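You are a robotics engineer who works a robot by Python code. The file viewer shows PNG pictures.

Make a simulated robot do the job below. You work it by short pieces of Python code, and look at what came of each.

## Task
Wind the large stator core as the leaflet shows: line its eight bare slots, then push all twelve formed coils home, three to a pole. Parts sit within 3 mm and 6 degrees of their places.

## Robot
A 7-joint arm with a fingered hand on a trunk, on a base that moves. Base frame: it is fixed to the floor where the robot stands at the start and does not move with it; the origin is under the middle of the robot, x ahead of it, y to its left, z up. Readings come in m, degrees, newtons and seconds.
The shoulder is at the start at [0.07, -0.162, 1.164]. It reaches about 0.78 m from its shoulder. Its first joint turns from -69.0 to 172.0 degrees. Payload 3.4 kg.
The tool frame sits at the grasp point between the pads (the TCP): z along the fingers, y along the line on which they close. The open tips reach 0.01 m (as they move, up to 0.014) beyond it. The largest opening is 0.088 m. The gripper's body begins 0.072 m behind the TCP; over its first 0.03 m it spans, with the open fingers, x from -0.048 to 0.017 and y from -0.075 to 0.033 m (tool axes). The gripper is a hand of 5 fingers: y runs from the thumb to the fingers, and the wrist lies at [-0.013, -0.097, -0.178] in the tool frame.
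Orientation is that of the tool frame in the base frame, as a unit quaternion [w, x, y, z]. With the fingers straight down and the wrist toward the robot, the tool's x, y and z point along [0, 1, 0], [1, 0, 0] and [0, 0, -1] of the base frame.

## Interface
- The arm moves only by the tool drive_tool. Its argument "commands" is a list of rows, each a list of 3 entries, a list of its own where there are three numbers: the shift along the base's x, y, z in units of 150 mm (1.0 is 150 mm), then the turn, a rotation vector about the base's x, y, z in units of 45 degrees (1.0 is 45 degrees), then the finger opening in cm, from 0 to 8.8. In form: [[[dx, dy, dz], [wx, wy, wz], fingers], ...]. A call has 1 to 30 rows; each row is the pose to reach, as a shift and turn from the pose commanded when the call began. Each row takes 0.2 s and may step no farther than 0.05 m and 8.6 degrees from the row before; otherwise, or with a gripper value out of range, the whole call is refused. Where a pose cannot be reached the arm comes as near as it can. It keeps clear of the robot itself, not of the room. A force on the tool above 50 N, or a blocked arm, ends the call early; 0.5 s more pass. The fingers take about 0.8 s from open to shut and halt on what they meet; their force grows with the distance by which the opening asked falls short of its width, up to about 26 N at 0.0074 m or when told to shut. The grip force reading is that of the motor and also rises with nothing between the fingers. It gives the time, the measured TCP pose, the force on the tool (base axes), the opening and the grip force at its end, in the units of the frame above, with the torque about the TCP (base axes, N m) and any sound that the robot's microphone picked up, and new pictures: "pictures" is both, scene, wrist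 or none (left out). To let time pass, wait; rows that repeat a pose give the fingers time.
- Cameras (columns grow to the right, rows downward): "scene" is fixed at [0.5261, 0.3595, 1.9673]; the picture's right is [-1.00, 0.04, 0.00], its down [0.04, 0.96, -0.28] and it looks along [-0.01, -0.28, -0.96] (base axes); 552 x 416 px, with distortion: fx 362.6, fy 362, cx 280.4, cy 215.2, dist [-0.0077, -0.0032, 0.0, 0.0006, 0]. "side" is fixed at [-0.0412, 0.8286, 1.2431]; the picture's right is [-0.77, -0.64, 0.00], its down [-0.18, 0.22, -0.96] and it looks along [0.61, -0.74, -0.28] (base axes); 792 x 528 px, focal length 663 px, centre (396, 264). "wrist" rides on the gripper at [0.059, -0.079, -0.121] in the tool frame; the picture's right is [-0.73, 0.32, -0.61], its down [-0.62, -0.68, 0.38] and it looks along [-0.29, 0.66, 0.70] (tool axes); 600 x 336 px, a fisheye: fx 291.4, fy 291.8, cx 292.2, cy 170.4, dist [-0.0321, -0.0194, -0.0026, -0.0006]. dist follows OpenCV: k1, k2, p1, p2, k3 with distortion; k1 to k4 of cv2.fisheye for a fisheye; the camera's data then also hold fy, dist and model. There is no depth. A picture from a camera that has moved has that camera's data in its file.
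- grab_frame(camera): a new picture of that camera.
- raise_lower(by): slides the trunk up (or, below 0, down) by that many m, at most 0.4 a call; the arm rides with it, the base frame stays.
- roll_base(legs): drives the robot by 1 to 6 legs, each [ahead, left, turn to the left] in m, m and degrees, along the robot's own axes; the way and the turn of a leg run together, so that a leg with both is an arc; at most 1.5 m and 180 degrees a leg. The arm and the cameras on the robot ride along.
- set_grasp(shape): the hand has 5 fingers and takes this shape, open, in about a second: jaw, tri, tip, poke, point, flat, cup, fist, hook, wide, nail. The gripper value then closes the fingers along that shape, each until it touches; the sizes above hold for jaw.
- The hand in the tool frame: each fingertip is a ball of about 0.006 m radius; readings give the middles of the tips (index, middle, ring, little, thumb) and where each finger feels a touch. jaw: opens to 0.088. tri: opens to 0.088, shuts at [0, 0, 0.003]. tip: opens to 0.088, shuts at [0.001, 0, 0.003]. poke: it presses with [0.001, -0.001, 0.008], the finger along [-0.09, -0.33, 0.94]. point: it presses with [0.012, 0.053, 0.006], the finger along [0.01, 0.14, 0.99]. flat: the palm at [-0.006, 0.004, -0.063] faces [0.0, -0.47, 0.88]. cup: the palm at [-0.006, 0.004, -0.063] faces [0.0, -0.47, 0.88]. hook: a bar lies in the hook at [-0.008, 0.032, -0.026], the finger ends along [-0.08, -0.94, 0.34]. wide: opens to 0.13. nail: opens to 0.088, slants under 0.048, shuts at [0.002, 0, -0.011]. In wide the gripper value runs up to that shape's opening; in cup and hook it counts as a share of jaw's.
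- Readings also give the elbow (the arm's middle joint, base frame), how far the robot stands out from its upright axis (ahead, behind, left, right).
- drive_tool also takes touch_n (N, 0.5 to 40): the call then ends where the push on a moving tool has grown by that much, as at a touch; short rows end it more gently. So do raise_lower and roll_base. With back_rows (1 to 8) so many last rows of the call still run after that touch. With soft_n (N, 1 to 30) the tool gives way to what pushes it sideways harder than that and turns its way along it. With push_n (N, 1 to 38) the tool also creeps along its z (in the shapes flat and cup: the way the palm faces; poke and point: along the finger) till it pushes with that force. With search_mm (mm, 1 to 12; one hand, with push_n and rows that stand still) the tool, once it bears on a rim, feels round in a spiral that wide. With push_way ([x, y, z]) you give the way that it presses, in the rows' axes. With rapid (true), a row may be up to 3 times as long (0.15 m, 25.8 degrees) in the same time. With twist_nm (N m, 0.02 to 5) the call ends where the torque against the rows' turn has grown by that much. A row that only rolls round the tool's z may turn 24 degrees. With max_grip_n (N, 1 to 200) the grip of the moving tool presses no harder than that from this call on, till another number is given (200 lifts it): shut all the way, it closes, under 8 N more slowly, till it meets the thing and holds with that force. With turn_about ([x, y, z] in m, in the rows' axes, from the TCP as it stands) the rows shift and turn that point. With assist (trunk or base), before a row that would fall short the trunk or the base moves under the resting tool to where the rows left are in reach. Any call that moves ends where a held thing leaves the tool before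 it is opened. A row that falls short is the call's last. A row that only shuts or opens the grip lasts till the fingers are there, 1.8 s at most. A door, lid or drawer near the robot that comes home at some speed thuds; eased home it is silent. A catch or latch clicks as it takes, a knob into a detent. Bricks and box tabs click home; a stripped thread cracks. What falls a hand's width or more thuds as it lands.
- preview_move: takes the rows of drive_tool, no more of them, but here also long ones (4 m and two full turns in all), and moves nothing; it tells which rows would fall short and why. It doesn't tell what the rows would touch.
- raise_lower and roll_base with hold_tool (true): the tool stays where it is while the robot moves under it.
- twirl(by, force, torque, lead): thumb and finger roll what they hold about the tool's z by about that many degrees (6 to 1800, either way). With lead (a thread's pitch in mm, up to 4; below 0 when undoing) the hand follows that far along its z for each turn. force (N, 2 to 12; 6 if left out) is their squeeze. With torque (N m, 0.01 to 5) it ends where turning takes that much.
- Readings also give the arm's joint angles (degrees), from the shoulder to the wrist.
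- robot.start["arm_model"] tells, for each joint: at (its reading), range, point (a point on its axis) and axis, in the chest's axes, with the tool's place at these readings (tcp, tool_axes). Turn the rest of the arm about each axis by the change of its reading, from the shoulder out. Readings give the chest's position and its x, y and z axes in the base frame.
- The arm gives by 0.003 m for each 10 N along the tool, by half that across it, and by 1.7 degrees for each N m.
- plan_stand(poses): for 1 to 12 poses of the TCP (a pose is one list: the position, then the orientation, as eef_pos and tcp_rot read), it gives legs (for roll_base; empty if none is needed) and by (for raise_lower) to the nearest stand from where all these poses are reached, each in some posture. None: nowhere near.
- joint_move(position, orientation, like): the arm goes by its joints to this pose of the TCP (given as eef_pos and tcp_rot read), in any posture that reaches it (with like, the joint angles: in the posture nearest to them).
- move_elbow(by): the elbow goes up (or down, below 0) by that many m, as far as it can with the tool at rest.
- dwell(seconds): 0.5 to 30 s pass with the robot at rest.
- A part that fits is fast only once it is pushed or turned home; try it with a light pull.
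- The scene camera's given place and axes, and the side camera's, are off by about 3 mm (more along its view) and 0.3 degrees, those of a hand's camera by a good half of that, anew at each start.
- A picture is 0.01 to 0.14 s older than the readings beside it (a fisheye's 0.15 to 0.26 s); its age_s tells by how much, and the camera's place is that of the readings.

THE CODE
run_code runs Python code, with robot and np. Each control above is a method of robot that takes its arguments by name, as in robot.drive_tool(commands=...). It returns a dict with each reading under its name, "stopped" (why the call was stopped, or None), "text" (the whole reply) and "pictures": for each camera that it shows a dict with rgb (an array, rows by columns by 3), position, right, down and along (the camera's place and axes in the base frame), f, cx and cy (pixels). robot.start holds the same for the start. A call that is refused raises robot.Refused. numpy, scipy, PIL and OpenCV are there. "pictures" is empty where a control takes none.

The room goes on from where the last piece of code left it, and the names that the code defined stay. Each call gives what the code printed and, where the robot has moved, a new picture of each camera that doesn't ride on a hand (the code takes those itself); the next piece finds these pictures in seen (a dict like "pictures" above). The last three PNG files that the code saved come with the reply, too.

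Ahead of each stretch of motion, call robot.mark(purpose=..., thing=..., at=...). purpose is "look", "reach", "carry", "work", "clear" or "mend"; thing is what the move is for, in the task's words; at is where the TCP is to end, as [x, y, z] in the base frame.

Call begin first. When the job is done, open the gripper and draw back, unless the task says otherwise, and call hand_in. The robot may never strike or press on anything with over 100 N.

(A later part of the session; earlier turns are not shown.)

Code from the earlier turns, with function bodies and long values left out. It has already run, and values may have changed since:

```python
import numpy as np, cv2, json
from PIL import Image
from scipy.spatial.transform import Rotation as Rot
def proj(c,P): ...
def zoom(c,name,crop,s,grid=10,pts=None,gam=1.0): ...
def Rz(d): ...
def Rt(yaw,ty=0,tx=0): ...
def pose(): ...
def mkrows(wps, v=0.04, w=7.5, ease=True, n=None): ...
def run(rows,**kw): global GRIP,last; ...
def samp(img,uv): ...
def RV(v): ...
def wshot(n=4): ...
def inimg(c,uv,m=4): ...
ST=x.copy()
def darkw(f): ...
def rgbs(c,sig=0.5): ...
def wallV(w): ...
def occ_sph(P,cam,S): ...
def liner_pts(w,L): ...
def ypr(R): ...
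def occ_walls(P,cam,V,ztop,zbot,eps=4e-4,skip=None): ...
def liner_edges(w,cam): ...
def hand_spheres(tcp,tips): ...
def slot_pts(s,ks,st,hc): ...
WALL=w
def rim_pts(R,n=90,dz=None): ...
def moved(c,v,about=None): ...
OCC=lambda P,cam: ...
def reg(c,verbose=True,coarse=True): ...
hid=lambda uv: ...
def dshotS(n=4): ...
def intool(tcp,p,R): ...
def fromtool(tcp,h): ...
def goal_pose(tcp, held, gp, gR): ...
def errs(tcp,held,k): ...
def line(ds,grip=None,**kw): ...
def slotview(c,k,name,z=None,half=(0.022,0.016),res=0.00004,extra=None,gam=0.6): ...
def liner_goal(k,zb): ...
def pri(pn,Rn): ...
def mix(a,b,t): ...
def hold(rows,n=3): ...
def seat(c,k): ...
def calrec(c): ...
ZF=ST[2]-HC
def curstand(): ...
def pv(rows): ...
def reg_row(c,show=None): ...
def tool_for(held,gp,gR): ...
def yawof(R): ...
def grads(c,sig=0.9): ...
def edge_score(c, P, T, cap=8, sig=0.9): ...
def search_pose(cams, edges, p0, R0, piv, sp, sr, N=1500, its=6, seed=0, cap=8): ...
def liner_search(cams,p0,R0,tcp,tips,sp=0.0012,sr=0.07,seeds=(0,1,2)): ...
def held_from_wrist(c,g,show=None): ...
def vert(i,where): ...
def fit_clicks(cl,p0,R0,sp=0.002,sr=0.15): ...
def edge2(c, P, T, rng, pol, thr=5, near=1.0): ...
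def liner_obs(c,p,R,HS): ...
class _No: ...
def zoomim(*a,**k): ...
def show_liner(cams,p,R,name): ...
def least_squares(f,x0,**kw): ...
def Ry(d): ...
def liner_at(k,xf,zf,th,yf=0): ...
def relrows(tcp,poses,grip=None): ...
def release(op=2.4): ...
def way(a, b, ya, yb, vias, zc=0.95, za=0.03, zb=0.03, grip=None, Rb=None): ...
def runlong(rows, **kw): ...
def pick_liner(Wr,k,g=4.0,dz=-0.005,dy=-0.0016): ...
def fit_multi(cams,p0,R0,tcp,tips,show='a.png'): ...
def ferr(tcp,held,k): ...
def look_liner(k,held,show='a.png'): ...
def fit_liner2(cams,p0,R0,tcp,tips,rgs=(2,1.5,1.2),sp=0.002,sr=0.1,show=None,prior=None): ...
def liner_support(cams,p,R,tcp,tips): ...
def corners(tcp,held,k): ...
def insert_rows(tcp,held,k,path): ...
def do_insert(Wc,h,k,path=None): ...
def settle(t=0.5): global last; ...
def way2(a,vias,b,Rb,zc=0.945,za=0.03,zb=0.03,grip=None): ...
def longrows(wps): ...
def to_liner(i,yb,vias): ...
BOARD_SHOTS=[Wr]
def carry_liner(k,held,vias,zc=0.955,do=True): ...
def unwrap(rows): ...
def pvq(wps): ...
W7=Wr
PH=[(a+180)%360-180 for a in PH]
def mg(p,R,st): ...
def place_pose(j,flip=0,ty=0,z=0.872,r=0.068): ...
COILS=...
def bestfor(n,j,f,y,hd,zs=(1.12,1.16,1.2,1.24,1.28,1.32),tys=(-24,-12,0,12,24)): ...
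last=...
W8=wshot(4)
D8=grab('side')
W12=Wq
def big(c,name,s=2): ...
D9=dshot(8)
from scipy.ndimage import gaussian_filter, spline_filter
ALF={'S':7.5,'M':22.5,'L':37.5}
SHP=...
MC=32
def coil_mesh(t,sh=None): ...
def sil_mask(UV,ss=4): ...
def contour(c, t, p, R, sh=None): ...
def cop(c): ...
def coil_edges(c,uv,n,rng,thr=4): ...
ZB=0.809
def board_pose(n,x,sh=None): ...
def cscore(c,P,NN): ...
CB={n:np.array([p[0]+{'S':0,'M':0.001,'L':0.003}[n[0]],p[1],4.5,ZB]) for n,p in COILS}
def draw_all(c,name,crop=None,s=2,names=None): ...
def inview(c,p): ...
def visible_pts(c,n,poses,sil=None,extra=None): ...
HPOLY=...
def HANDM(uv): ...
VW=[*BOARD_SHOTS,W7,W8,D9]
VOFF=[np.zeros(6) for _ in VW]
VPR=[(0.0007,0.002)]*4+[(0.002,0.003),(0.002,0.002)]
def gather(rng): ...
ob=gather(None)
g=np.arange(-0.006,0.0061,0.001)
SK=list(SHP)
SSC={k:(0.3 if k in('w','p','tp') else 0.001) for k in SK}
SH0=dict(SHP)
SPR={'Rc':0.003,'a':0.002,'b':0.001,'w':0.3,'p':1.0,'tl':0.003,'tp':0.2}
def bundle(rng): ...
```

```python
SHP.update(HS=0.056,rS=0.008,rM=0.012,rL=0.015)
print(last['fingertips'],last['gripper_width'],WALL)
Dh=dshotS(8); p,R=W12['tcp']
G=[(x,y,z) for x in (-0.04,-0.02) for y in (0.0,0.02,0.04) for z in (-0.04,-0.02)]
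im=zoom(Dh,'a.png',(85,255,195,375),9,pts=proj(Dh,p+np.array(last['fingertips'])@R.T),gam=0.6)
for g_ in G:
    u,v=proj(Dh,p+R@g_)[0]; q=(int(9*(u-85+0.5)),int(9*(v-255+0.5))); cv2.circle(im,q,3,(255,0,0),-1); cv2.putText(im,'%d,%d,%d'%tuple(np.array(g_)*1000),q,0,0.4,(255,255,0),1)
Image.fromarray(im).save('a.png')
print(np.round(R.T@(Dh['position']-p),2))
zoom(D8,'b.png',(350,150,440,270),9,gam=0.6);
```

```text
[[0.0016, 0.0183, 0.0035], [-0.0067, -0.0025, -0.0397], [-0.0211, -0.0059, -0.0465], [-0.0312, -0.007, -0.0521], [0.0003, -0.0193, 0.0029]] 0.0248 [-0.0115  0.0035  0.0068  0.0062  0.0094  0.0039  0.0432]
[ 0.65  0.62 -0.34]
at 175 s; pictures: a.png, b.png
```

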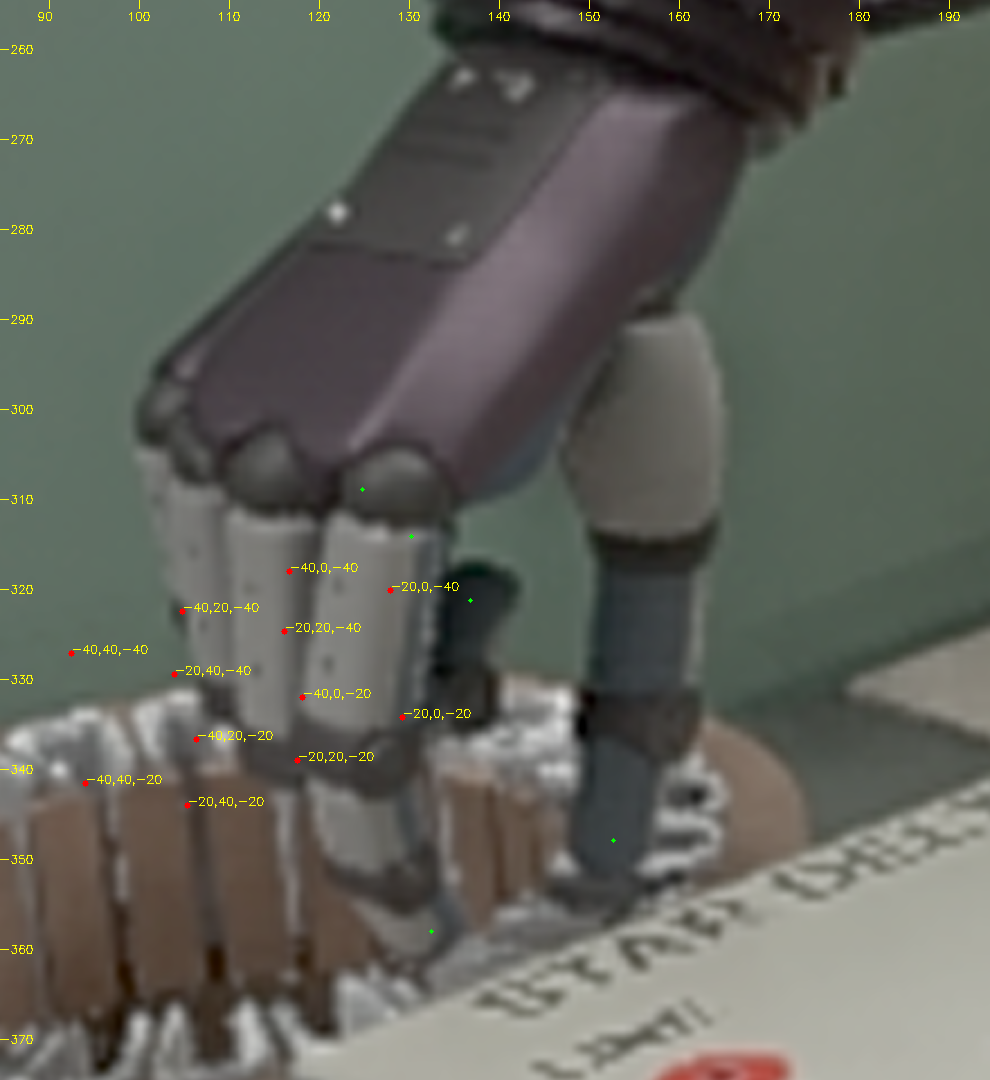

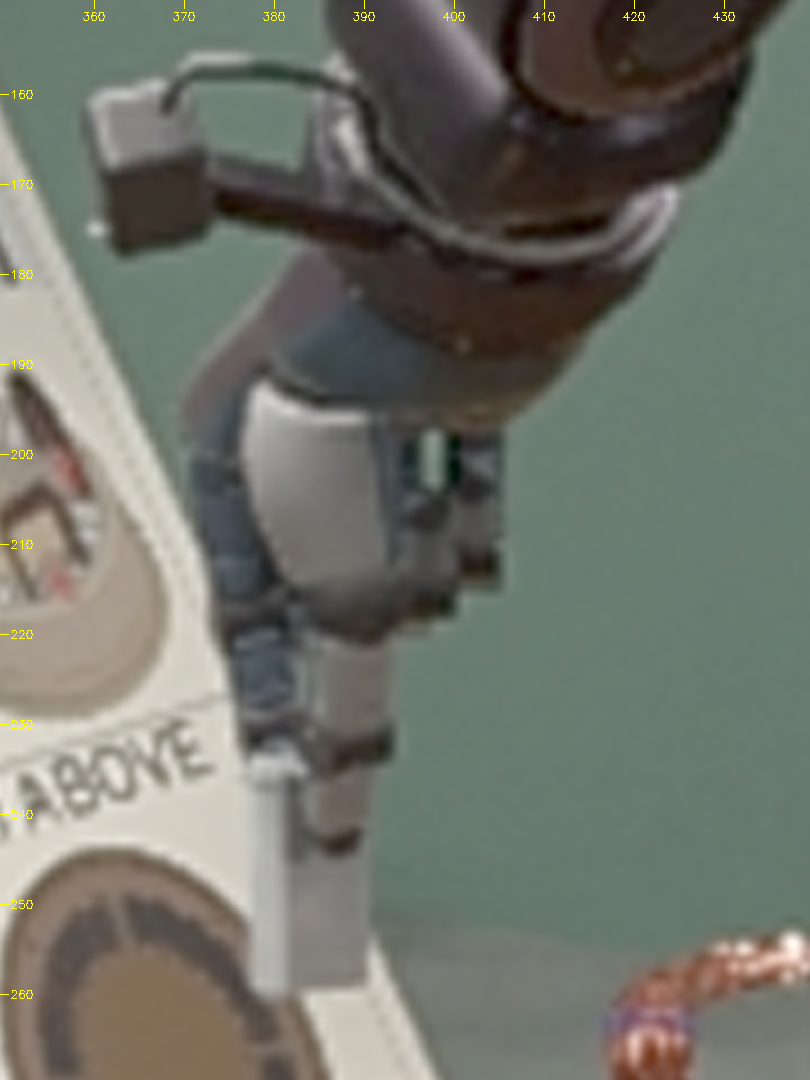

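```python
PP=np.array([0.001,-0.001,0.003])
for n in CB:
    if n[0]=='S': CB[n][2]=4.5
def grasp_tool(n,flip,ty,pose_=None,dz=-0.0005):
    p,Rc=pose_ or board_pose(n,CB[n]); yaw=np.degrees(np.arctan2(Rc[1,0],Rc[0,0])); R=Rt(yaw+180*flip,ty); return p+[0,0,dz]-R@PP,R
def way3(a,vias,b,Rb,za=0.03,zb=0.03,grip=None):
    W=[(np.array(a)+[0,0,za],None,None)] if za else []
    for v in vias: W.append((np.array(v[:3]),Rt(*v[3:]),None))
    return W+[(np.array(b)+[0,0,zb],Rb,grip),(np.array(b),Rb,grip)]
def coil_at(t,j,zf,dx=0,dy=0,dyaw=0):
    # coil over pole j, its feet zf mm above the core's face
    R=Rz(PH[j]); return np.r_[ST[:2],ZF+zf/1000+SHP['H'+t]]+R@[SHP['Rc']+RO+dx/1000,dy/1000,0],Rz(PH[j]+dyaw)
RO=0.0
p0,R0=pose(); print(curstand())
for ty in (12,24,0):
    g_,Rg=grasp_tool('S0',1,ty); held=intool((g_,Rg),*board_pose('S0',CB['S0'])); pl=tool_for(held,*coil_at('S',2,10)); pe=tool_for(held,*coil_at('S',2,-40))
    for vias in ([(0.73,0.36,0.945,70,0),(0.69,0.20,0.945,0,0),(0.61,0.02,0.945,-75,ty/2),(0.53,-0.13,0.94,-150,ty)],
                 [(0.72,0.30,0.945,50,0),(0.64,0.10,0.945,-30,0),(0.55,-0.10,0.945,-110,ty/2)]):
        w=way3(p0,vias,g_+[0,0,0.025],Rg,zb=0.02,grip=3.2)
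        print(ty,pvq(w+[(g_,None,None)]))
    print('  margins',mg(g_,Rg,curstand()),mg(*pe,curstand()))
```

```text
(np.float64(0.1505), np.float64(0.2615), np.float64(57.8), 1.1873)
12 (False, 30, 'would fall short: row 26, 27, 28, 29 (row 26: joint 6, 7 at its end (1 is at the shoulder); short by 0.004 m and 3.0 degrees; another posture of the arm reaches the last pose; with assist the robot looks for a place from which the rows are in reach)')
12 (True, 30, 'every row is in reach')
  margins 32 39
24 (False, 30, 'would fall short: row 23, 24, 25, 26, 27, 28, 29, 30 (row 23: joint 6, 7 at its end (1 is at the shoulder); short by 0.015 m and 8.0 degrees; another posture of the arm reaches the last pose; with assist the robot looks for a place from which the rows are in reach)')
24 (False, 30, 'would fall short: row 26, 27, 28, 29, 30 (row 26: joint 2, 6, 7 at its end (1 is at the shoulder); short by 0.015 m and 11.0 degrees; another posture of the arm reaches the last pose; with assist the robot looks for a place from which the rows are in reach)')
  margins 35 46
0 (True, 30, 'every row is in reach')
0 (True, 30, 'every row is in reach')
  margins 16 34
at 175 s; pictures: scene, side
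```

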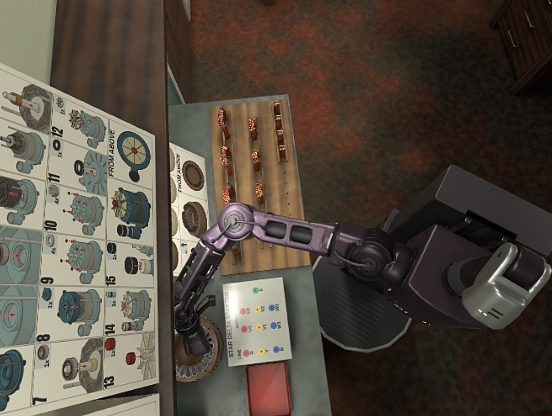

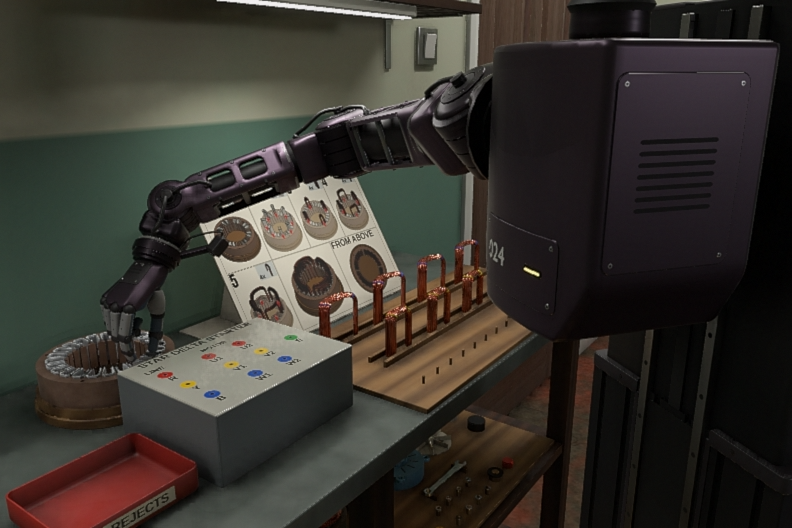

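```python
def split_rows(rows):
    a=rows[:len(rows)//2]; e=a[-1]; Re=RV(np.array(e[1])*np.radians(45))
    return a,[[(np.array(r[0])-e[0]).tolist(),(Rot.from_matrix(RV(np.array(r[1])*np.radians(45))@Re.T).as_rotvec()/np.radians(45)).tolist(),r[2]] for r in rows[len(rows)//2:]]
def travel(wps,v=0.042,w=7.8):
    rows=hold(mkrows(wps,v=v,w=w),1)
    parts=[rows] if len(rows)<=23 else split_rows(rows)
    for q in parts:
        if not pv(unwrap(q)): return False
        r=run(q); print('   ',last['joint angles'],last['elbow'])
        if r['stopped']: return False
    return True
TY=6; g_,Rg=grasp_tool('S0',1,TY)
w=way3(p0,[(0.72,0.30,0.945,50,0),(0.64,0.10,0.945,-30,0),(0.55,-0.10,0.945,-110,0)],g_+[0,0,0.025],Rg,zb=0.02,grip=3.2)
ok,n_,t_=pvq(w+[(g_,None,None)]); print(t_)
if ok:
    robot.mark(purpose='reach',thing='small coil',at=[float(v) for v in g_])
    if travel(w):
        settle(0.6); Wp=wshot(6); draw_all(Wp,'a.png',(120,40,420,336),4)
```

```text
every row is in reach
20 every row is in reach
t 180.7 pos [0.6317 0.0765 0.9443] yaw -39.3 F [0.0, -0.2, -0.4] T [-0.05, -0.03, -0.01] w 0.0248 ff 0.0 stop None
    joints allow a turn about the tool's z of: [140.0, -360.0]
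    [14.6, 133.0, -85.4, 139.5, 28.0, -48.6, 157.0] [0.5023, 0.0612, 1.3711]
20 every row is in reach
t 185.1 pos [ 0.4984 -0.1916  0.8946] yaw -175.5 F [-0.7, -0.4, -0.4] T [-0.01, -0.01, -0.02] w 0.0314 ff 0.2 stop None
    joints allow a turn about the tool's z of: [40.0, -130.0]
    [47.2, 121.9, -138.4, 77.1, 135.6, -59.7, 153.9] [0.4852, -0.017, 1.2713]
at 186 s; pictures: scene, side, a.png
```

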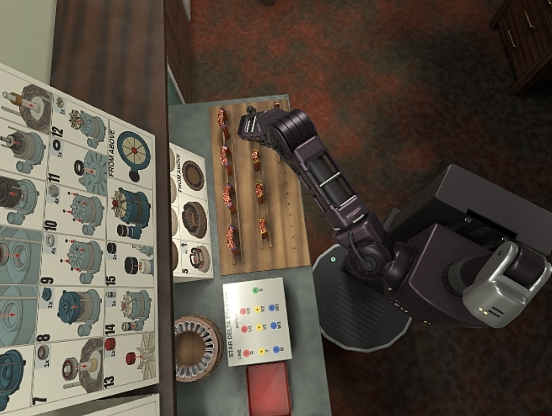

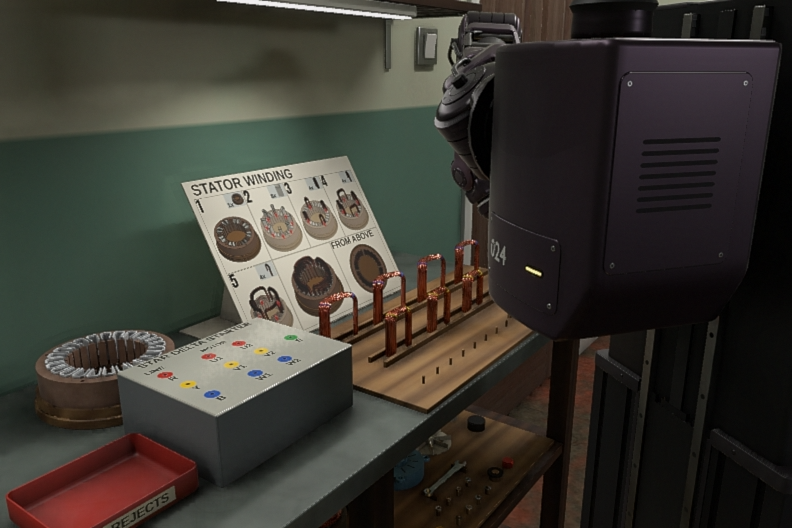

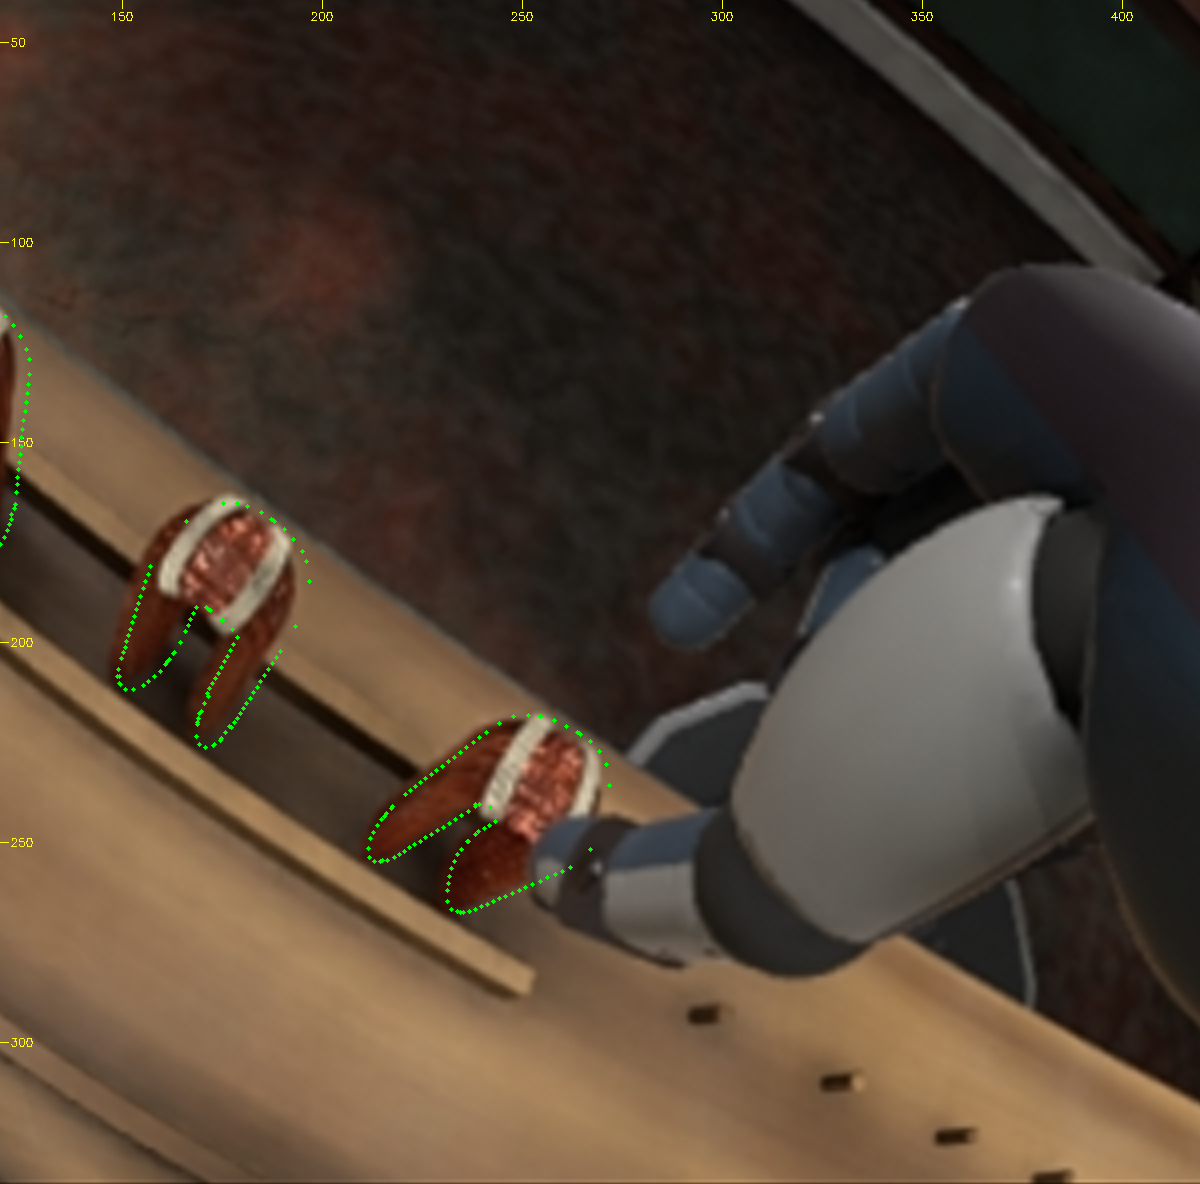

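```python
SHP.update(vS=0.009,vM=0.012,vL=0.015,bS=0.0055,bM=0.019,bL=0.035,w=0.0)
def cpath(t,sh):
    Rc=sh['Rc']; H=sh['H'+t]; s0=Rc*np.radians(ALF[t]); rb=min(sh['r'+t],s0-1e-4); rv=sh['v'+t]
    zl=np.r_[np.array([0,0.35,0.7,1.0])*sh['tl'],np.linspace(sh['tl'],H-rv,16)[1:]]-H
    ph=np.linspace(0,np.pi/2,9)[1:]; nt={'S':1,'M':6,'L':10}[t]
    s=np.r_[np.full(len(zl),s0),s0-rb+rb*np.cos(ph),np.linspace(s0-rb,0,nt+1)[1:]]; z=np.r_[zl,-rv+rv*np.sin(ph),np.zeros(nt)]
    an=np.r_[np.zeros(len(zl)),np.arctan2(rb*np.sin(ph),rv*np.cos(ph)),np.full(nt,np.pi/2)]
    return s,z,an
def sections(s,z,an,k,sh,q,grow=0):
    Rc=sh['Rc']; th=s/Rc; er=np.c_[np.cos(th),np.sin(th),0*th]; et=np.c_[-np.sin(th),np.cos(th),0*th]
    C=Rc*er+np.c_[-Rc+0*z,0*z,z]; N=np.cos(an)[:,None]*et+np.sin(an)[:,None]*[0,0,1]
    u=np.sign(np.cos(q))*np.abs(np.cos(q))**(2/sh['p']); v=np.sign(np.sin(q))*np.abs(np.sin(q))**(2/sh['p'])*(1+sh['w']*u)
    return C[:,None]+k[:,None,None]*((sh['a']+grow)*u[None,:,None]*er[:,None]+(sh['b']+grow)*v[None,:,None]*N[:,None]),C
QQ=np.linspace(0,2*np.pi,MC,endpoint=False)
def coil_mesh(t,sh=None):
    sh=sh or SHP; s,z,an=cpath(t,sh); s=np.r_[-s,s[::-1][1:]]; z=np.r_[z,z[::-1][1:]]; an=np.r_[np.pi-an,an[::-1][1:]]
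    return sections(s,z,an,1-sh['tp']*np.clip(1-(z+sh['H'+t])/sh['tl'],0,1)**1.5,sh,QQ)
QB=np.radians([15,32,47,61,75,90,105,119,133,148,165])
def band_pts(t,sh=None,dl=0):
    sh=sh or SHP; s,z,an=[a[::-1] for a in cpath(t,sh)]; L=np.r_[0,np.cumsum(np.hypot(np.diff(s),np.diff(z)))]
    s,z,an=[np.interp(sh['b'+t]+dl,L,a) for a in (s,z,an)]
    V,C=sections(np.array([-s,s]),np.array([z,z]),np.array([np.pi-an,an]),np.ones(2),sh,QB,0.0006)
    T=np.gradient(V,axis=1); er=np.array([[np.cos(s/sh['Rc']),-np.sin(s/sh['Rc']),0],[np.cos(s/sh['Rc']),np.sin(s/sh['Rc']),0]])
    d=V-C[:,None]; u=(d*er[:,None]).sum(-1,keepdims=True); Nn=u*er[:,None]/sh['a']**2+(d-u*er[:,None])/sh['b']**2; Nn/=np.linalg.norm(Nn,axis=-1,keepdims=True)
    return V.reshape(-1,3),T.reshape(-1,3),Nn.reshape(-1,3)
def bandch(c,t):
    k='_b'+t
    if k not in c:
        a=np.stack([gaussian_filter(c['rgb'][...,i].astype(float),0.6) for i in range(3)],-1); R_,G_,B_=a[...,0],a[...,1],a[...,2]
        c[k]=spline_filter({'S':G_-0.62*R_,'M':G_-0.4*R_-0.6*B_,'L':B_-0.75*R_}[t])
    return c[k]
def band_obs(c,t,p,R,rng,ex=None):
    P,T,Nn=band_pts(t); P2=band_pts(t,dl=0.0013)[0]@R.T+p; P=P@R.T+p; d=c['position']-P; d/=np.linalg.norm(d,axis=1)[:,None]
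    uv=proj(c,P); tt=proj(c,P+T@R.T*0.1)-uv; tt/=np.linalg.norm(tt,axis=1)[:,None]; n=np.c_[-tt[:,1],tt[:,0]]; hw=np.abs(((proj(c,P2)-uv)*n).sum(1))
    ok=((Nn@R.T*d).sum(1)>0.4)&inimg(c,uv,6)&(hw>0.4)
    if 'tips' in c: ok&=~occ_sph(P,c['position'],hand_spheres(c['tcp'],c['tips'])*[1,1,1,1.3])&~HANDM(uv)&(np.hypot(uv[:,0]-c['cx'],uv[:,1]-c['cy'])<285)
    if ex is not None: ok&=~ex(uv)
    if rng is None: return np.where(ok)[0],n[ok],P[ok]
    s=np.arange(-rng,rng+.01,0.1); X=uv[:,None]+s[None,:,None]*n[:,None]; im=bandch(c,t); h=(np.maximum(hw,0.8)[:,None]*n)[:,None]
    g=(samp(im,X)+samp(im,X+0.6*h)+samp(im,X-0.6*h))/3-(samp(im,X+1.5*h)+samp(im,X-1.5*h))/2; i=g.argmax(1); ok&=(g.max(1)>10)&(i>0)&(i<len(s)-1)
    return np.where(ok)[0],n[ok],(uv+s[i][:,None]*n)[ok]
rgbs(Wp); cop(Wp)
VW.append(Wp); VOFF.append(np.array([0,0.0012,0,0,0,0.])); VPR.append((0.002,0.003))
for c in VW:
    for t in 'SML': bandch(c,t)
def bundle(rng,fix=()):
    obs=gather(rng); names=list(CB); SK=[k for k in SHP if k not in fix and k!='w']; bo=[]
    for vi,c0 in enumerate(VW):
        if 'tips' not in c0: continue
        c=moved(c0,VOFF[vi])
        for n in {o[1] for o in obs if o[0]==vi}:
            I,NN,e=band_obs(c,n[0],*board_pose(n,CB[n]),rng+1,c0.get('ex'))
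            if len(I): bo.append((vi,n,I,NN,e))
    def unpack(x):
        sh=dict(SHP); sh.update({k:SHP[k]+x[i]*SSC.get(k,0.001) for i,k in enumerate(SK)}); sh['p']=max(sh['p'],1.8); sh['tl']=max(sh['tl'],0.001); o=len(SK); cb={}
        for n in names: cb[n]=CB[n]+np.r_[x[o]*1e-3,x[o+1]*1e-3,x[o+2],x[-1]*1e-3]; o+=3
        vo=[VOFF[i]+x[o+6*i:o+6*i+6]*1e-3 for i in range(len(VW))]; return sh,cb,vo
    def f(x):
        sh,cb,vo=unpack(x); V={t:coil_mesh(t,sh)[0] for t in 'SML'}; B={t:band_pts(t,sh)[0] for t in 'SML'}; cs=[moved(c,v) for c,v in zip(VW,vo)]; r=[]
        for vi,n,I,NN,e in obs:
            p,R=board_pose(n,cb[n],sh); r.append(((proj(cs[vi],V[n[0]][I[:,0],I[:,1]]@R.T+p)-e)*NN).sum(1))
        for vi,n,I,NN,e in bo:
            p,R=board_pose(n,cb[n],sh); r.append(((proj(cs[vi],B[n[0]][I]@R.T+p)-e)*NN).sum(1))
        r.append([(sh[k]-SH0[k])/SPR.get(k,0.004)*0.5 for k in SK]); r.append([(cb[n][2]-4.5)/1*0.5 for n in names])
        for v,pr in zip(vo,VPR): r.append(np.r_[v[:3]/pr[0],v[3:]/pr[1]]*0.7)
        return np.concatenate(r)
    rr=least_squares(f,np.zeros(len(SK)+3*len(names)+6*len(VW)+1),loss='soft_l1',f_scale=0.5,max_nfev=12)
    sh,cb,vo=unpack(rr.x); SHP.update(sh); CB.update(cb); VOFF[:]=vo
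    print(len(rr.fun),sum(len(b[2]) for b in bo),round(np.median(np.abs(rr.fun)),2),{k:round(float(v)*(1 if SSC.get(k,0)>0.01 else 1000),2) for k,v in SHP.items()})
SH0=dict(SHP); SPR.update(HS=0.002,rS=0.001)
for rg in (3,2.5,2,2): bundle(rg)
for n in CB: print(n,np.round(CB[n],4))
print(np.round(np.array(VOFF)*1000,1))
def draw_all(c,name,crop=None,s=2,names=None):
    pts=[]
    for n in names or CB:
        p,R=board_pose(n,CB[n])
        if inview(c,p): pts+=list(contour(c,n[0],p,R)[2])+list(proj(c,band_obs(c,n[0],p,R,None)[2]))
    h_,w_=c['rgb'].shape[:2]; return zoom(c,name,crop or (0,0,w_,h_),s,grid=50,pts=pts)
draw_all(moved(W7,VOFF[3]),'a.png',(0,0,380,300),4); draw_all(moved(Wp,VOFF[6]),'b.png',(10,60,310,300),5);
```

```text
3935 353 0.26 {'Rc': 63.56, 'a': 8.87, 'b': 3.64, 'w': 0.0, 'p': 1.99, 'tl': 5.35, 'tp': 0.12, 'HS': 55.14, 'HM': 65.07, 'HL': 73.98, 'rS': 5.54, 'rM': 11.91, 'rL': 15.5, 'vS': 9.84, 'vM': 12.4, 'vL': 14.47, 'bS': 4.16, 'bM': 19.01, 'bL': 34.67}
3990 396 0.26 {'Rc': 63.62, 'a': 8.87, 'b': 3.61, 'w': 0.0, 'p': 2.0, 'tl': 5.28, 'tp': 0.11, 'HS': 55.59, 'HM': 65.24, 'HL': 74.06, 'rS': 6.63, 'rM': 12.02, 'rL': 15.98, 'vS': 7.18, 'vM': 12.79, 'vL': 14.17, 'bS': 4.31, 'bM': 19.03, 'bL': 34.73}
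3956 389 0.24 {'Rc': 63.62, 'a': 8.87, 'b': 3.61, 'w': 0.0, 'p': 2.0, 'tl': 5.49, 'tp': 0.11, 'HS': 55.6, 'HM': 65.23, 'HL': 74.13, 'rS': 6.69, 'rM': 12.3, 'rL': 16.52, 'vS': 8.08, 'vM': 12.53, 'vL': 14.52, 'bS': 4.24, 'bM': 19.05, 'bL': 34.72}
3968 389 0.24 {'Rc': 63.61, 'a': 8.87, 'b': 3.61, 'w': 0.0, 'p': 1.99, 'tl': 5.45, 'tp': 0.11, 'HS': 55.67, 'HM': 65.26, 'HL': 74.1, 'rS': 6.81, 'rM': 12.43, 'rL': 16.53, 'vS': 8.28, 'vM': 12.58, 'vL': 14.12, 'bS': 4.22, 'bM': 19.05, 'bL': 34.73}
S0 [ 0.5004 -0.1923  4.8935  0.8116]
S1 [ 0.5051 -0.2498  4.0026  0.8116]
S2 [ 0.5099 -0.307   3.575   0.8116]
S3 [ 0.514  -0.3644  2.2707  0.8116]
M0 [0.5725 0.0781 4.1284 0.8116]
M1 [ 0.5821 -0.0414  4.7271  0.8116]
M2 [ 0.5916 -0.1606  5.0154  0.8116]
M3 [ 0.6011 -0.2791  5.0184  0.8116]
L0 [0.6732 0.1162 4.6024 0.8116]
L1 [ 0.6846 -0.0235  4.561   0.8116]
L2 [ 0.6949 -0.1623  4.7673  0.8116]
L3 [ 0.7054 -0.2998  5.0274  0.8116]
[[-0.2  0.1  0.7 -0.9  2.5 -0.2]
 [-0.1 -0.1  0.4 -1.1  4.   1.3]
 [ 0.1  0.3 -1.2 -7.8  5.7  0.5]
 [ 0.3 -0.8 -0.7 -1.5  5.3 -2.3]
 [-1.1  2.5  1.2 -3.7  0.6  1.4]
 [ 0.6  0.3 -0.8 -2.2  1.8  0. ]
 [-1.1  0.1  0.9  5.6 -0.7 -0.1]]
at 186 s; pictures: a.png, b.png
```

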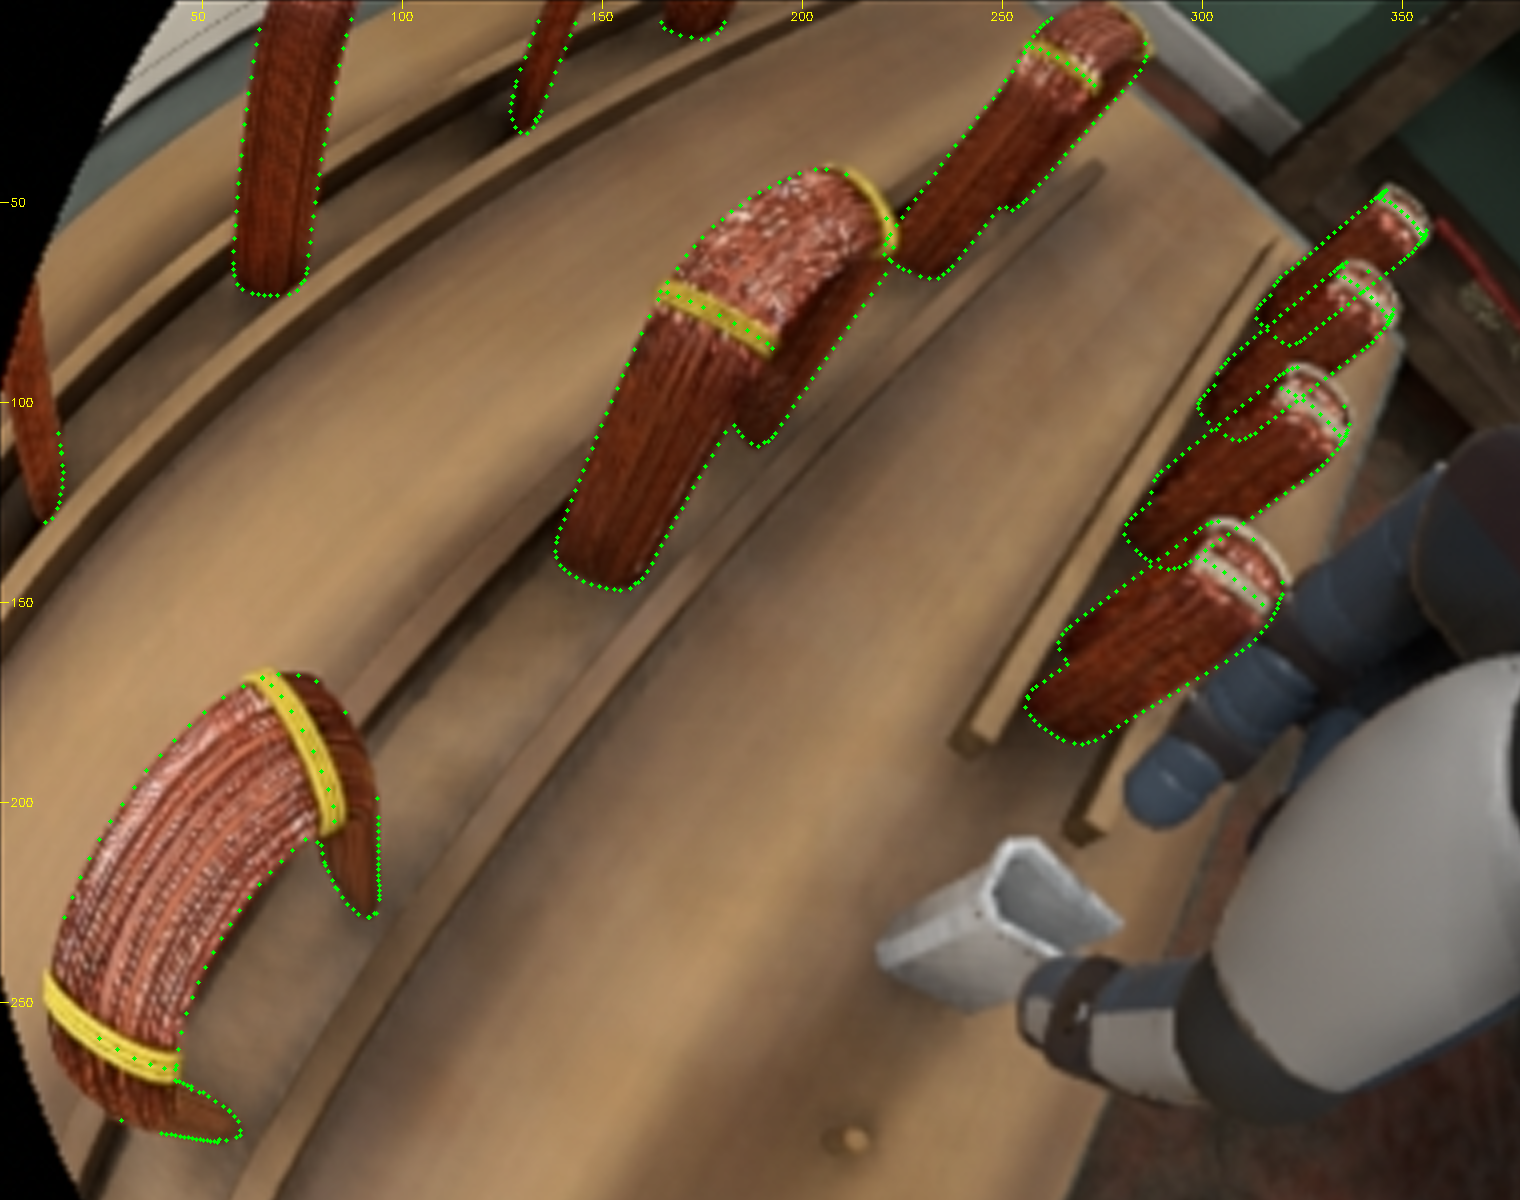

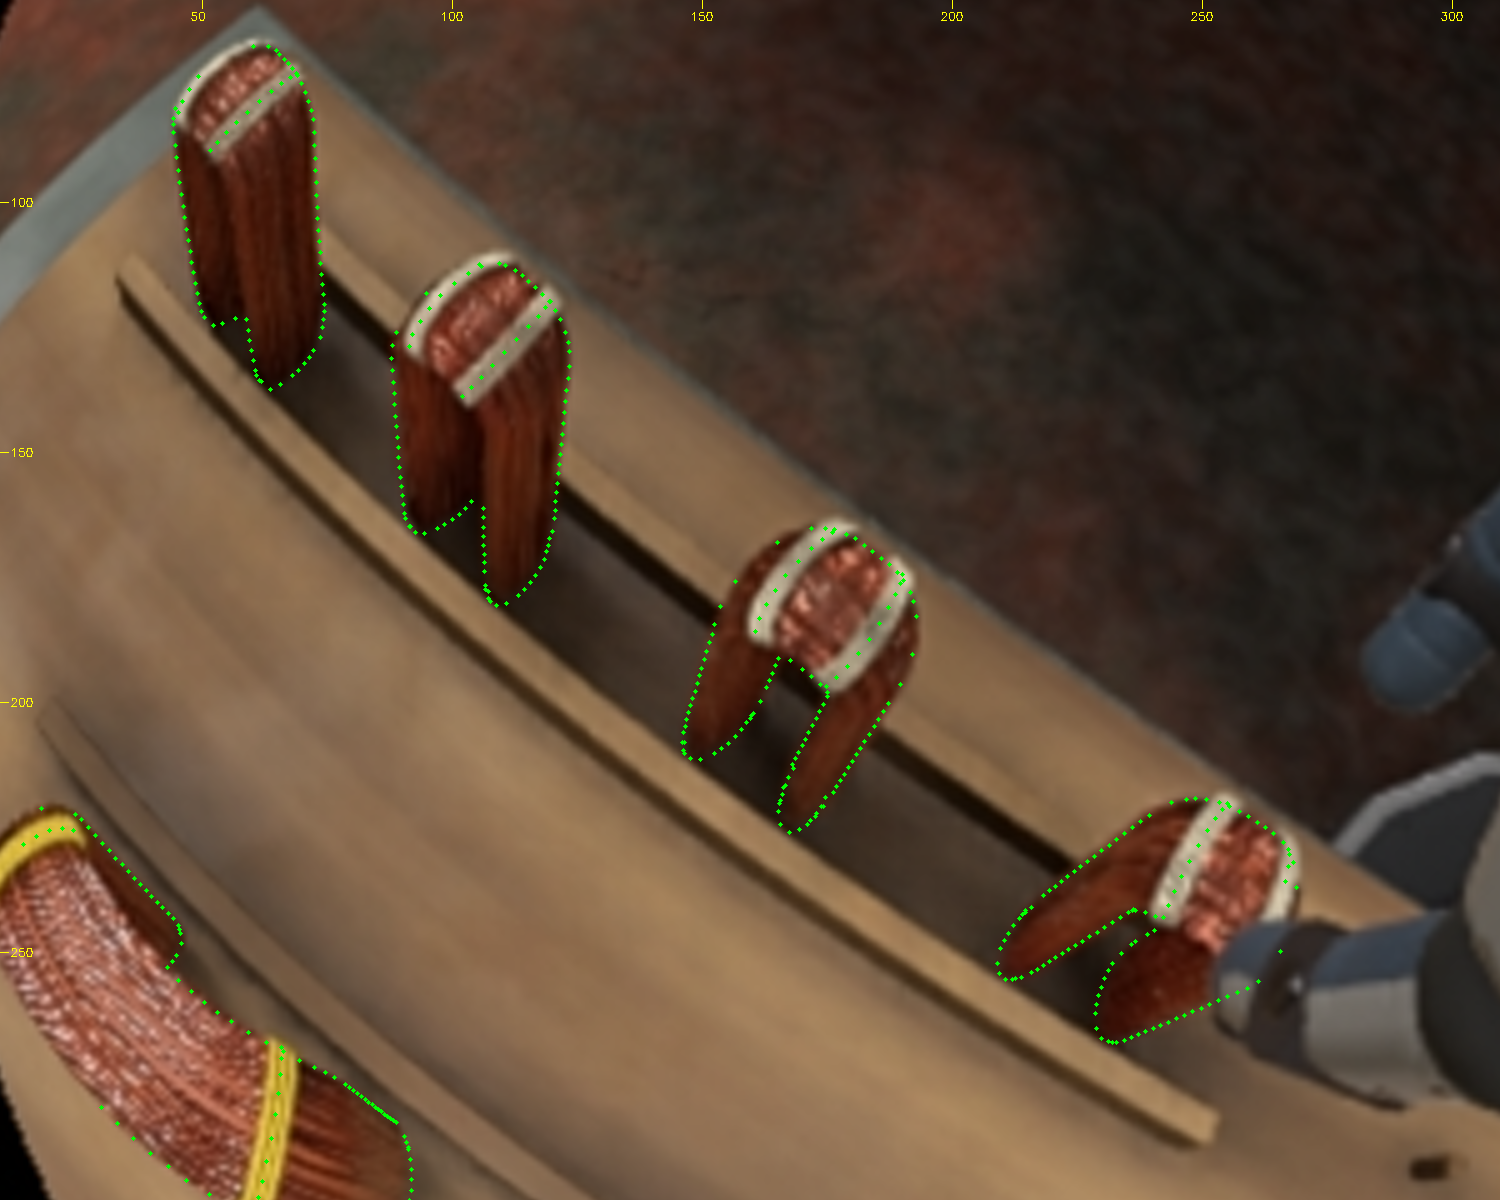

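```python
ONB=set(CB)
def pick_coil(Wr,n,flip,ty,g=10,dz=-0.0005):
    p,R=Wr['tcp']; gp_,gR_=grasp_tool(n,flip,ty,dz=dz); d=gp_-p; H=-d[2]; print('shift',np.round(d*1000,1),'turn',np.round(np.degrees(Rot.from_matrix(gR_@R.T).as_rotvec()),1))
    ds=[np.r_[d[:2]*0.8,-0.25*H],np.r_[d[:2],-0.6*H],np.r_[d[:2],-0.88*H],d,d]
    rows=relrows(Wr['tcp'],[(p+x,gR_) for x in ds]); rows.append([rows[-1][0],rows[-1][1],0.0])
    if not pv(rows): return False
    run(rows,max_grip_n=g); print(last['fingertips'][0],last['fingertips'][4]); ONB.discard(n); return True
def fit_coil(views,t,p,R,sp=0.002,sr=0.05,coarse=0.0,rngs=(3,2.5,2),hand=None,verbose=True):
    # 6-dof pose of one coil; views may have 'zmin' (hidden below) and 'ex' (hidden pixels)
    V=coil_mesh(t)[0]; B=band_pts(t)[0]; p0,R0=np.array(p),R; v=np.zeros(6)
    def at(v): return p0+v[:3],RV(v[3:])@R0
    def vis(c,p,R):
        I,NN,uv,_=contour(c,t,p,R); Q=V[I[:,0],I[:,1]]; P=Q@R.T+p; ok=P[:,2]>c.get('zmin',0)
        if 'tips' in c: ok&=~occ_sph(P,c['position'],hand_spheres(c['tcp'],c['tips'])*[1,1,1,1.15])&~HANDM(uv)
        elif hand is not None: ok&=~occ_sph(P,c['position'],hand*[1,1,1,1.3])
        if 'ex' in c: ok&=~c['ex'](uv)
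        if 'occ' in c: ok&=~c['occ'](P,uv,NN)
        return Q[ok],NN[ok],uv[ok]
    for c in views: rgbs(c); cop(c); bandch(c,t)
    if coarse:
        ob=[(c,*vis(c,p0,R0)) for c in views]; best_=(-1e9,)
        for rx in np.radians([-8,-6,-4,-2,0,2,4,6,8]):
            for ry in np.radians([-6,-4,-2,0,2,4,6]):
                rv=R0@[rx,ry,0]; Rr=RV(rv)@R0
                for dx in (-coarse,0,coarse):
                    for dy in (-coarse,0,coarse):
                        d=R0@[dx,dy,0]; s=sum(cscore(c,Q@Rr.T+p0+d,NN) for c,Q,NN,uv in ob if len(Q))-3*(rx*rx+ry*ry)/0.1**2*0.1
                        if s>best_[0]: best_=(s,np.r_[d,rv])
        v=best_[1]
    for rg in rngs:
        p,R=at(v); ob=[]
        for c in views:
            Q,NN,uv=vis(c,p,R); wt=c.get('wt',1.0)
            if len(Q): e,ok=coil_edges(c,uv,NN,rg if 'tips' in c else min(rg,2)); ob.append((c,Q[ok],NN[ok],e[ok],wt))
            if 'tips' in c:
                I,NN,e=band_obs(c,t,p,R,rg+1,c.get('ex'))
                if len(I): ob.append((c,B[I],NN,e,wt))
        def f(v):
            p,R=at(v); return np.concatenate([w*((proj(c,Q@R.T+p)-e)*NN).sum(1) for c,Q,NN,e,w in ob if len(Q)]+[v[:3]/sp*0.5,v[3:]/sr*0.5])
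        rr=least_squares(f,v,x_scale=[1e-3]*3+[1e-2]*3,loss='soft_l1',f_scale=0.4); v=rr.x
    if verbose: print('coil fit',[len(o[1]) for o in ob],'res',round(np.median(np.abs(rr.fun)),2),'moved',np.round(R0.T@v[:3]*1000,1),np.round(np.degrees(R0.T@v[3:]),1))
    return at(v)
def show_coil(views,t,p,R,name,size=760,pad=14,extra=None):
    ims=[]
    for c in views:
        uv=contour(c,t,p,R)[2]; uv=np.vstack([uv,proj(c,band_obs(c,t,p,R,None)[2])]) if 'tips' in c else uv
        al=proj(c,coil_mesh(t)[0].reshape(-1,3)@R.T+p); m=(al.min(0)+al.max(0))/2; hf=int((al.max(0)-al.min(0)).max()/2+pad); x0,y0=int(m[0])-hf,int(m[1])-hf
        im=zoom(c,name,(x0,y0,x0+2*hf,y0+2*hf),size/(2*hf),pts=uv,gam=0.7); ims.append(cv2.resize(im,(size,size)))
    Image.fromarray(np.hstack(ims)).save(name)
Wr=moved(Wp,VOFF[6]); CB['S0'][2]=4.6
if pick_coil(Wr,'S0',1,TY):
    settle(0.5); Wg=wshot(6)
    pc,Rc_=fit_coil([Wg],'S',*board_pose('S0',CB['S0']),coarse=0.0015); hc=intool(Wg['tcp'],pc,Rc_); print(np.round(hc[0]*1000,1),np.round(ypr(Rc_),1)); show_coil([Wg],'S',pc,Rc_,'a.png',size=900)
```

```text
shift [  2.   -0.1 -25.5] turn [-0.8  0.   0. ]
6 every row is in reach
t 188.2 pos [ 0.5004 -0.1907  0.8693] yaw -175.4 F [0.4, 0.8, -0.5] T [0.01, 0.01, -0.03] w 0.0142 ff 9.8 stop None
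    mean force: [-0.05, 0.27, 0.14] | touch: [[0.0005, 0.0091, 0.0025], -, -, -, [0.0001, -0.0085, 0.0015]] | joints allow a turn about the tool's z of: [30.0, -120.0]
[0.0, 0.0123, 0.0031] [-0.0003, -0.0129, 0.0021]
coil fit [83, 10] res 0.28 moved [ 0.5 -0.3 -0.9] [ 0.5 -0.   1.2]
[ 1.2 -0.5  3.1] [ 5.8 -0.   0.5]
at 189 s; pictures: scene, side, a.png
```

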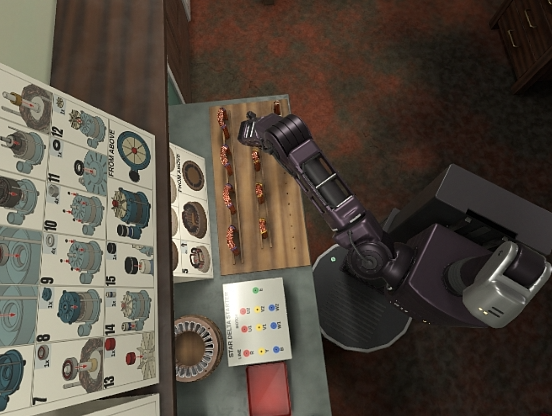

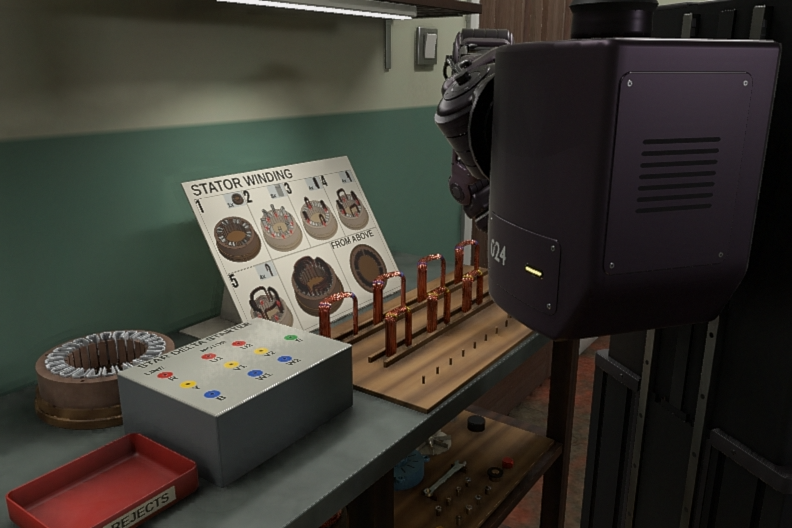

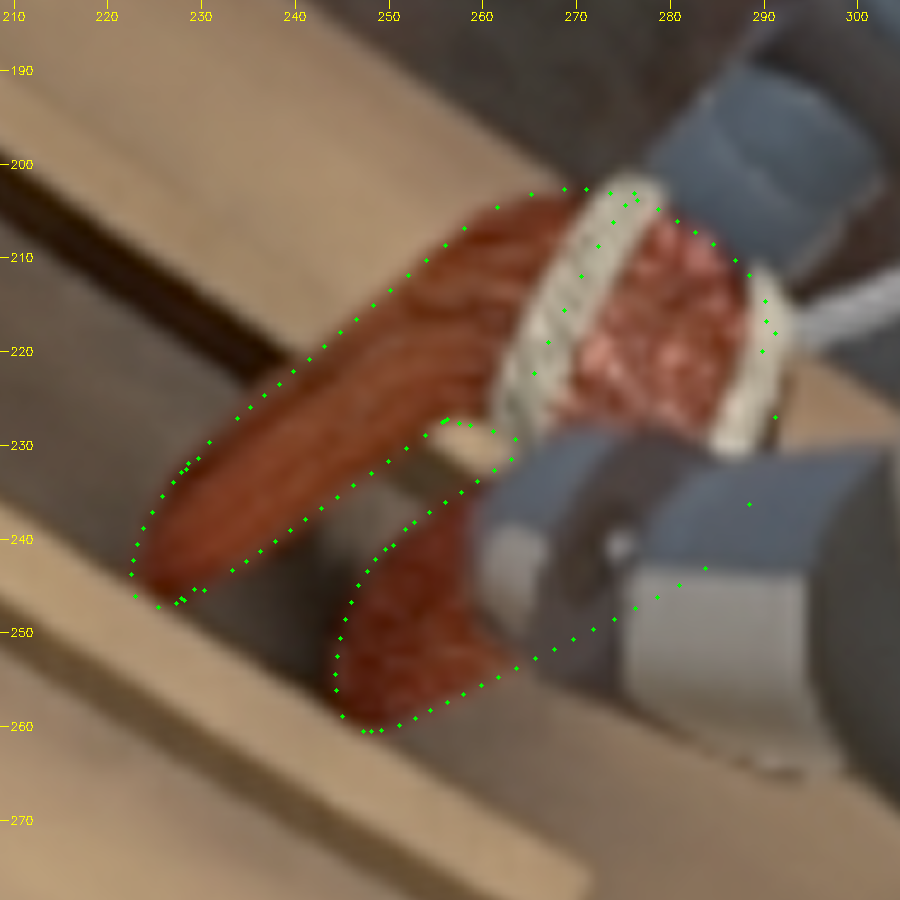

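```python
SEATED={}; HELDC=None
def coil_spheres(t,p,R):
    V,C=coil_mesh(t); S=np.vstack([C,C+0.62*(V[:,0]-C),C+0.62*(V[:,MC//2]-C)]); S=S@R.T+p; return np.c_[S,np.full(len(S),0.0048)]
def OCC(P,cam):
    L=[coil_spheres(k[0],*v) for k,v in SEATED.items()]+([coil_spheres(*HELDC)] if HELDC else [])
    if not L: return np.zeros(len(P),bool)
    S=np.vstack(L); S=S[S[:,2]>ZF-0.002]; return occ_sph(P,cam,S)
def cerr(t,j,p,R):
    # feet against their slots: radial, tangential, height over the face (mm)
    C=coil_mesh(t)[1][[0,-1]]@R.T+p; out=[]
    for q,sg in zip(C,(-1,1)):
        a=PH[j]+sg*ALF[t]; d=Rz(a).T@(q-np.r_[ST[:2],ZF])-[SHP['Rc'],0,0]; out.append(np.round(d*1000,1).tolist())
    Rp=Rz(PH[j]); e=Rp.T@(p-np.r_[ST[:2],ZF])-[SHP['Rc'],0,0]
    print('feet',out,'arch',np.round(e*1000,1),'ypr',np.round(ypr(Rp.T@R),1)); return out
def look_coil(t,j,held,show='a.png',side=True,coarse=0.001):
    global HELDC
    W=wshot(6); HELDC=(t,*fromtool(W['tcp'],held)); W=reg(W); D=dshotS(6); W['zmin']=ZF+0.001; D['zmin']=ZF+0.006; D['wt']=0.8
    D['ex']=BOXEX; p,R=fromtool(W['tcp'],held); hs=hand_spheres(W['tcp'],W['tips'])
    def oc(c):
        def f(P,uv,NN):
            if not SEATED: return np.zeros(len(P),bool)
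            o=np.zeros(len(P),bool)
            for k,v in SEATED.items():
                if inview(c,v[0]):
                    V=coil_mesh(k[0])[0]@v[1].T+v[0]; V=V[V[:,0,2]>ZF-0.003]; ins=sil_mask(proj(c,V.reshape(-1,3)).reshape(len(V),MC,2)); o|=ins(uv+1.5*NN)|ins(uv)
            return o
        return f
    W['occ']=oc(W); D['occ']=oc(D)
    p,R=fit_coil([W,D] if side else [W],t,p,R,coarse=coarse,hand=hs); h=intool(W['tcp'],p,R); HELDC=(t,p,R)
    print('in tool',np.round(h[0]*1000,1)); cerr(t,j,p,R); show_coil([W,D],t,p,R,show); return W,D,h
BPOLY=np.array([(116,372),(256,316),(354,343),(356,410),(220,486),(122,440)],np.float32)
def BOXEX(uv): return np.array([cv2.pointPolygonTest(BPOLY,(float(a),float(b)),True)>-1.5 for a,b in uv],bool)
def carry_coil(t,j,held,vias,zf=9,za=0.05,do=True):
    p0,R0=pose(); gp_,gR_=tool_for(held,*coil_at(t,j,zf)); e=tool_for(held,*coil_at(t,j,-40))
    w=way3(p0,vias,gp_,gR_,za=za,zb=0.025); ok,n_,tx=pvq(w+[(e[0],e[1],None)]); print(n_,tx)
    if not (ok and do): return False
    robot.mark(purpose='carry',thing={'S':'small','M':'middle','L':'large'}[t]+' coil',at=[float(v) for v in e[0]])
    if not travel(w,v=0.038,w=7.5): return False
    settle(0.7); print(last['mean force']); return True
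T_,J_='S',2
if carry_coil(T_,J_,hc,[(0.53,-0.13,0.97,-135,0),(0.58,-0.04,0.975,-85,0),(0.65,0.12,0.975,-25,0),(0.72,0.29,0.972,22,3)]):
    Wc,Dc,h=look_coil(T_,J_,hc)
```

```text
29 every row is in reach
17 every row is in reach
t 190.6 pos [ 0.5226 -0.1544  0.9536] yaw -148.7 F [0.4, -0.1, 1.3] T [-0.01, -0.02, 0.03] w 0.0006 ff 2.1 stop stopped in row 7: the held thing left the tool; the commanded pose is now the measured one
    joints allow a turn about the tool's z of: [60.0, -90.0] | stopped in row 7: the held thing left the tool; the commanded pose is now the measured one
    [28.8, 132.2, -117.1, 98.1, 118.7, -53.1, 148.6] [0.4755, 0.0123, 1.3453]
at 191 s; pictures: scene, side
```

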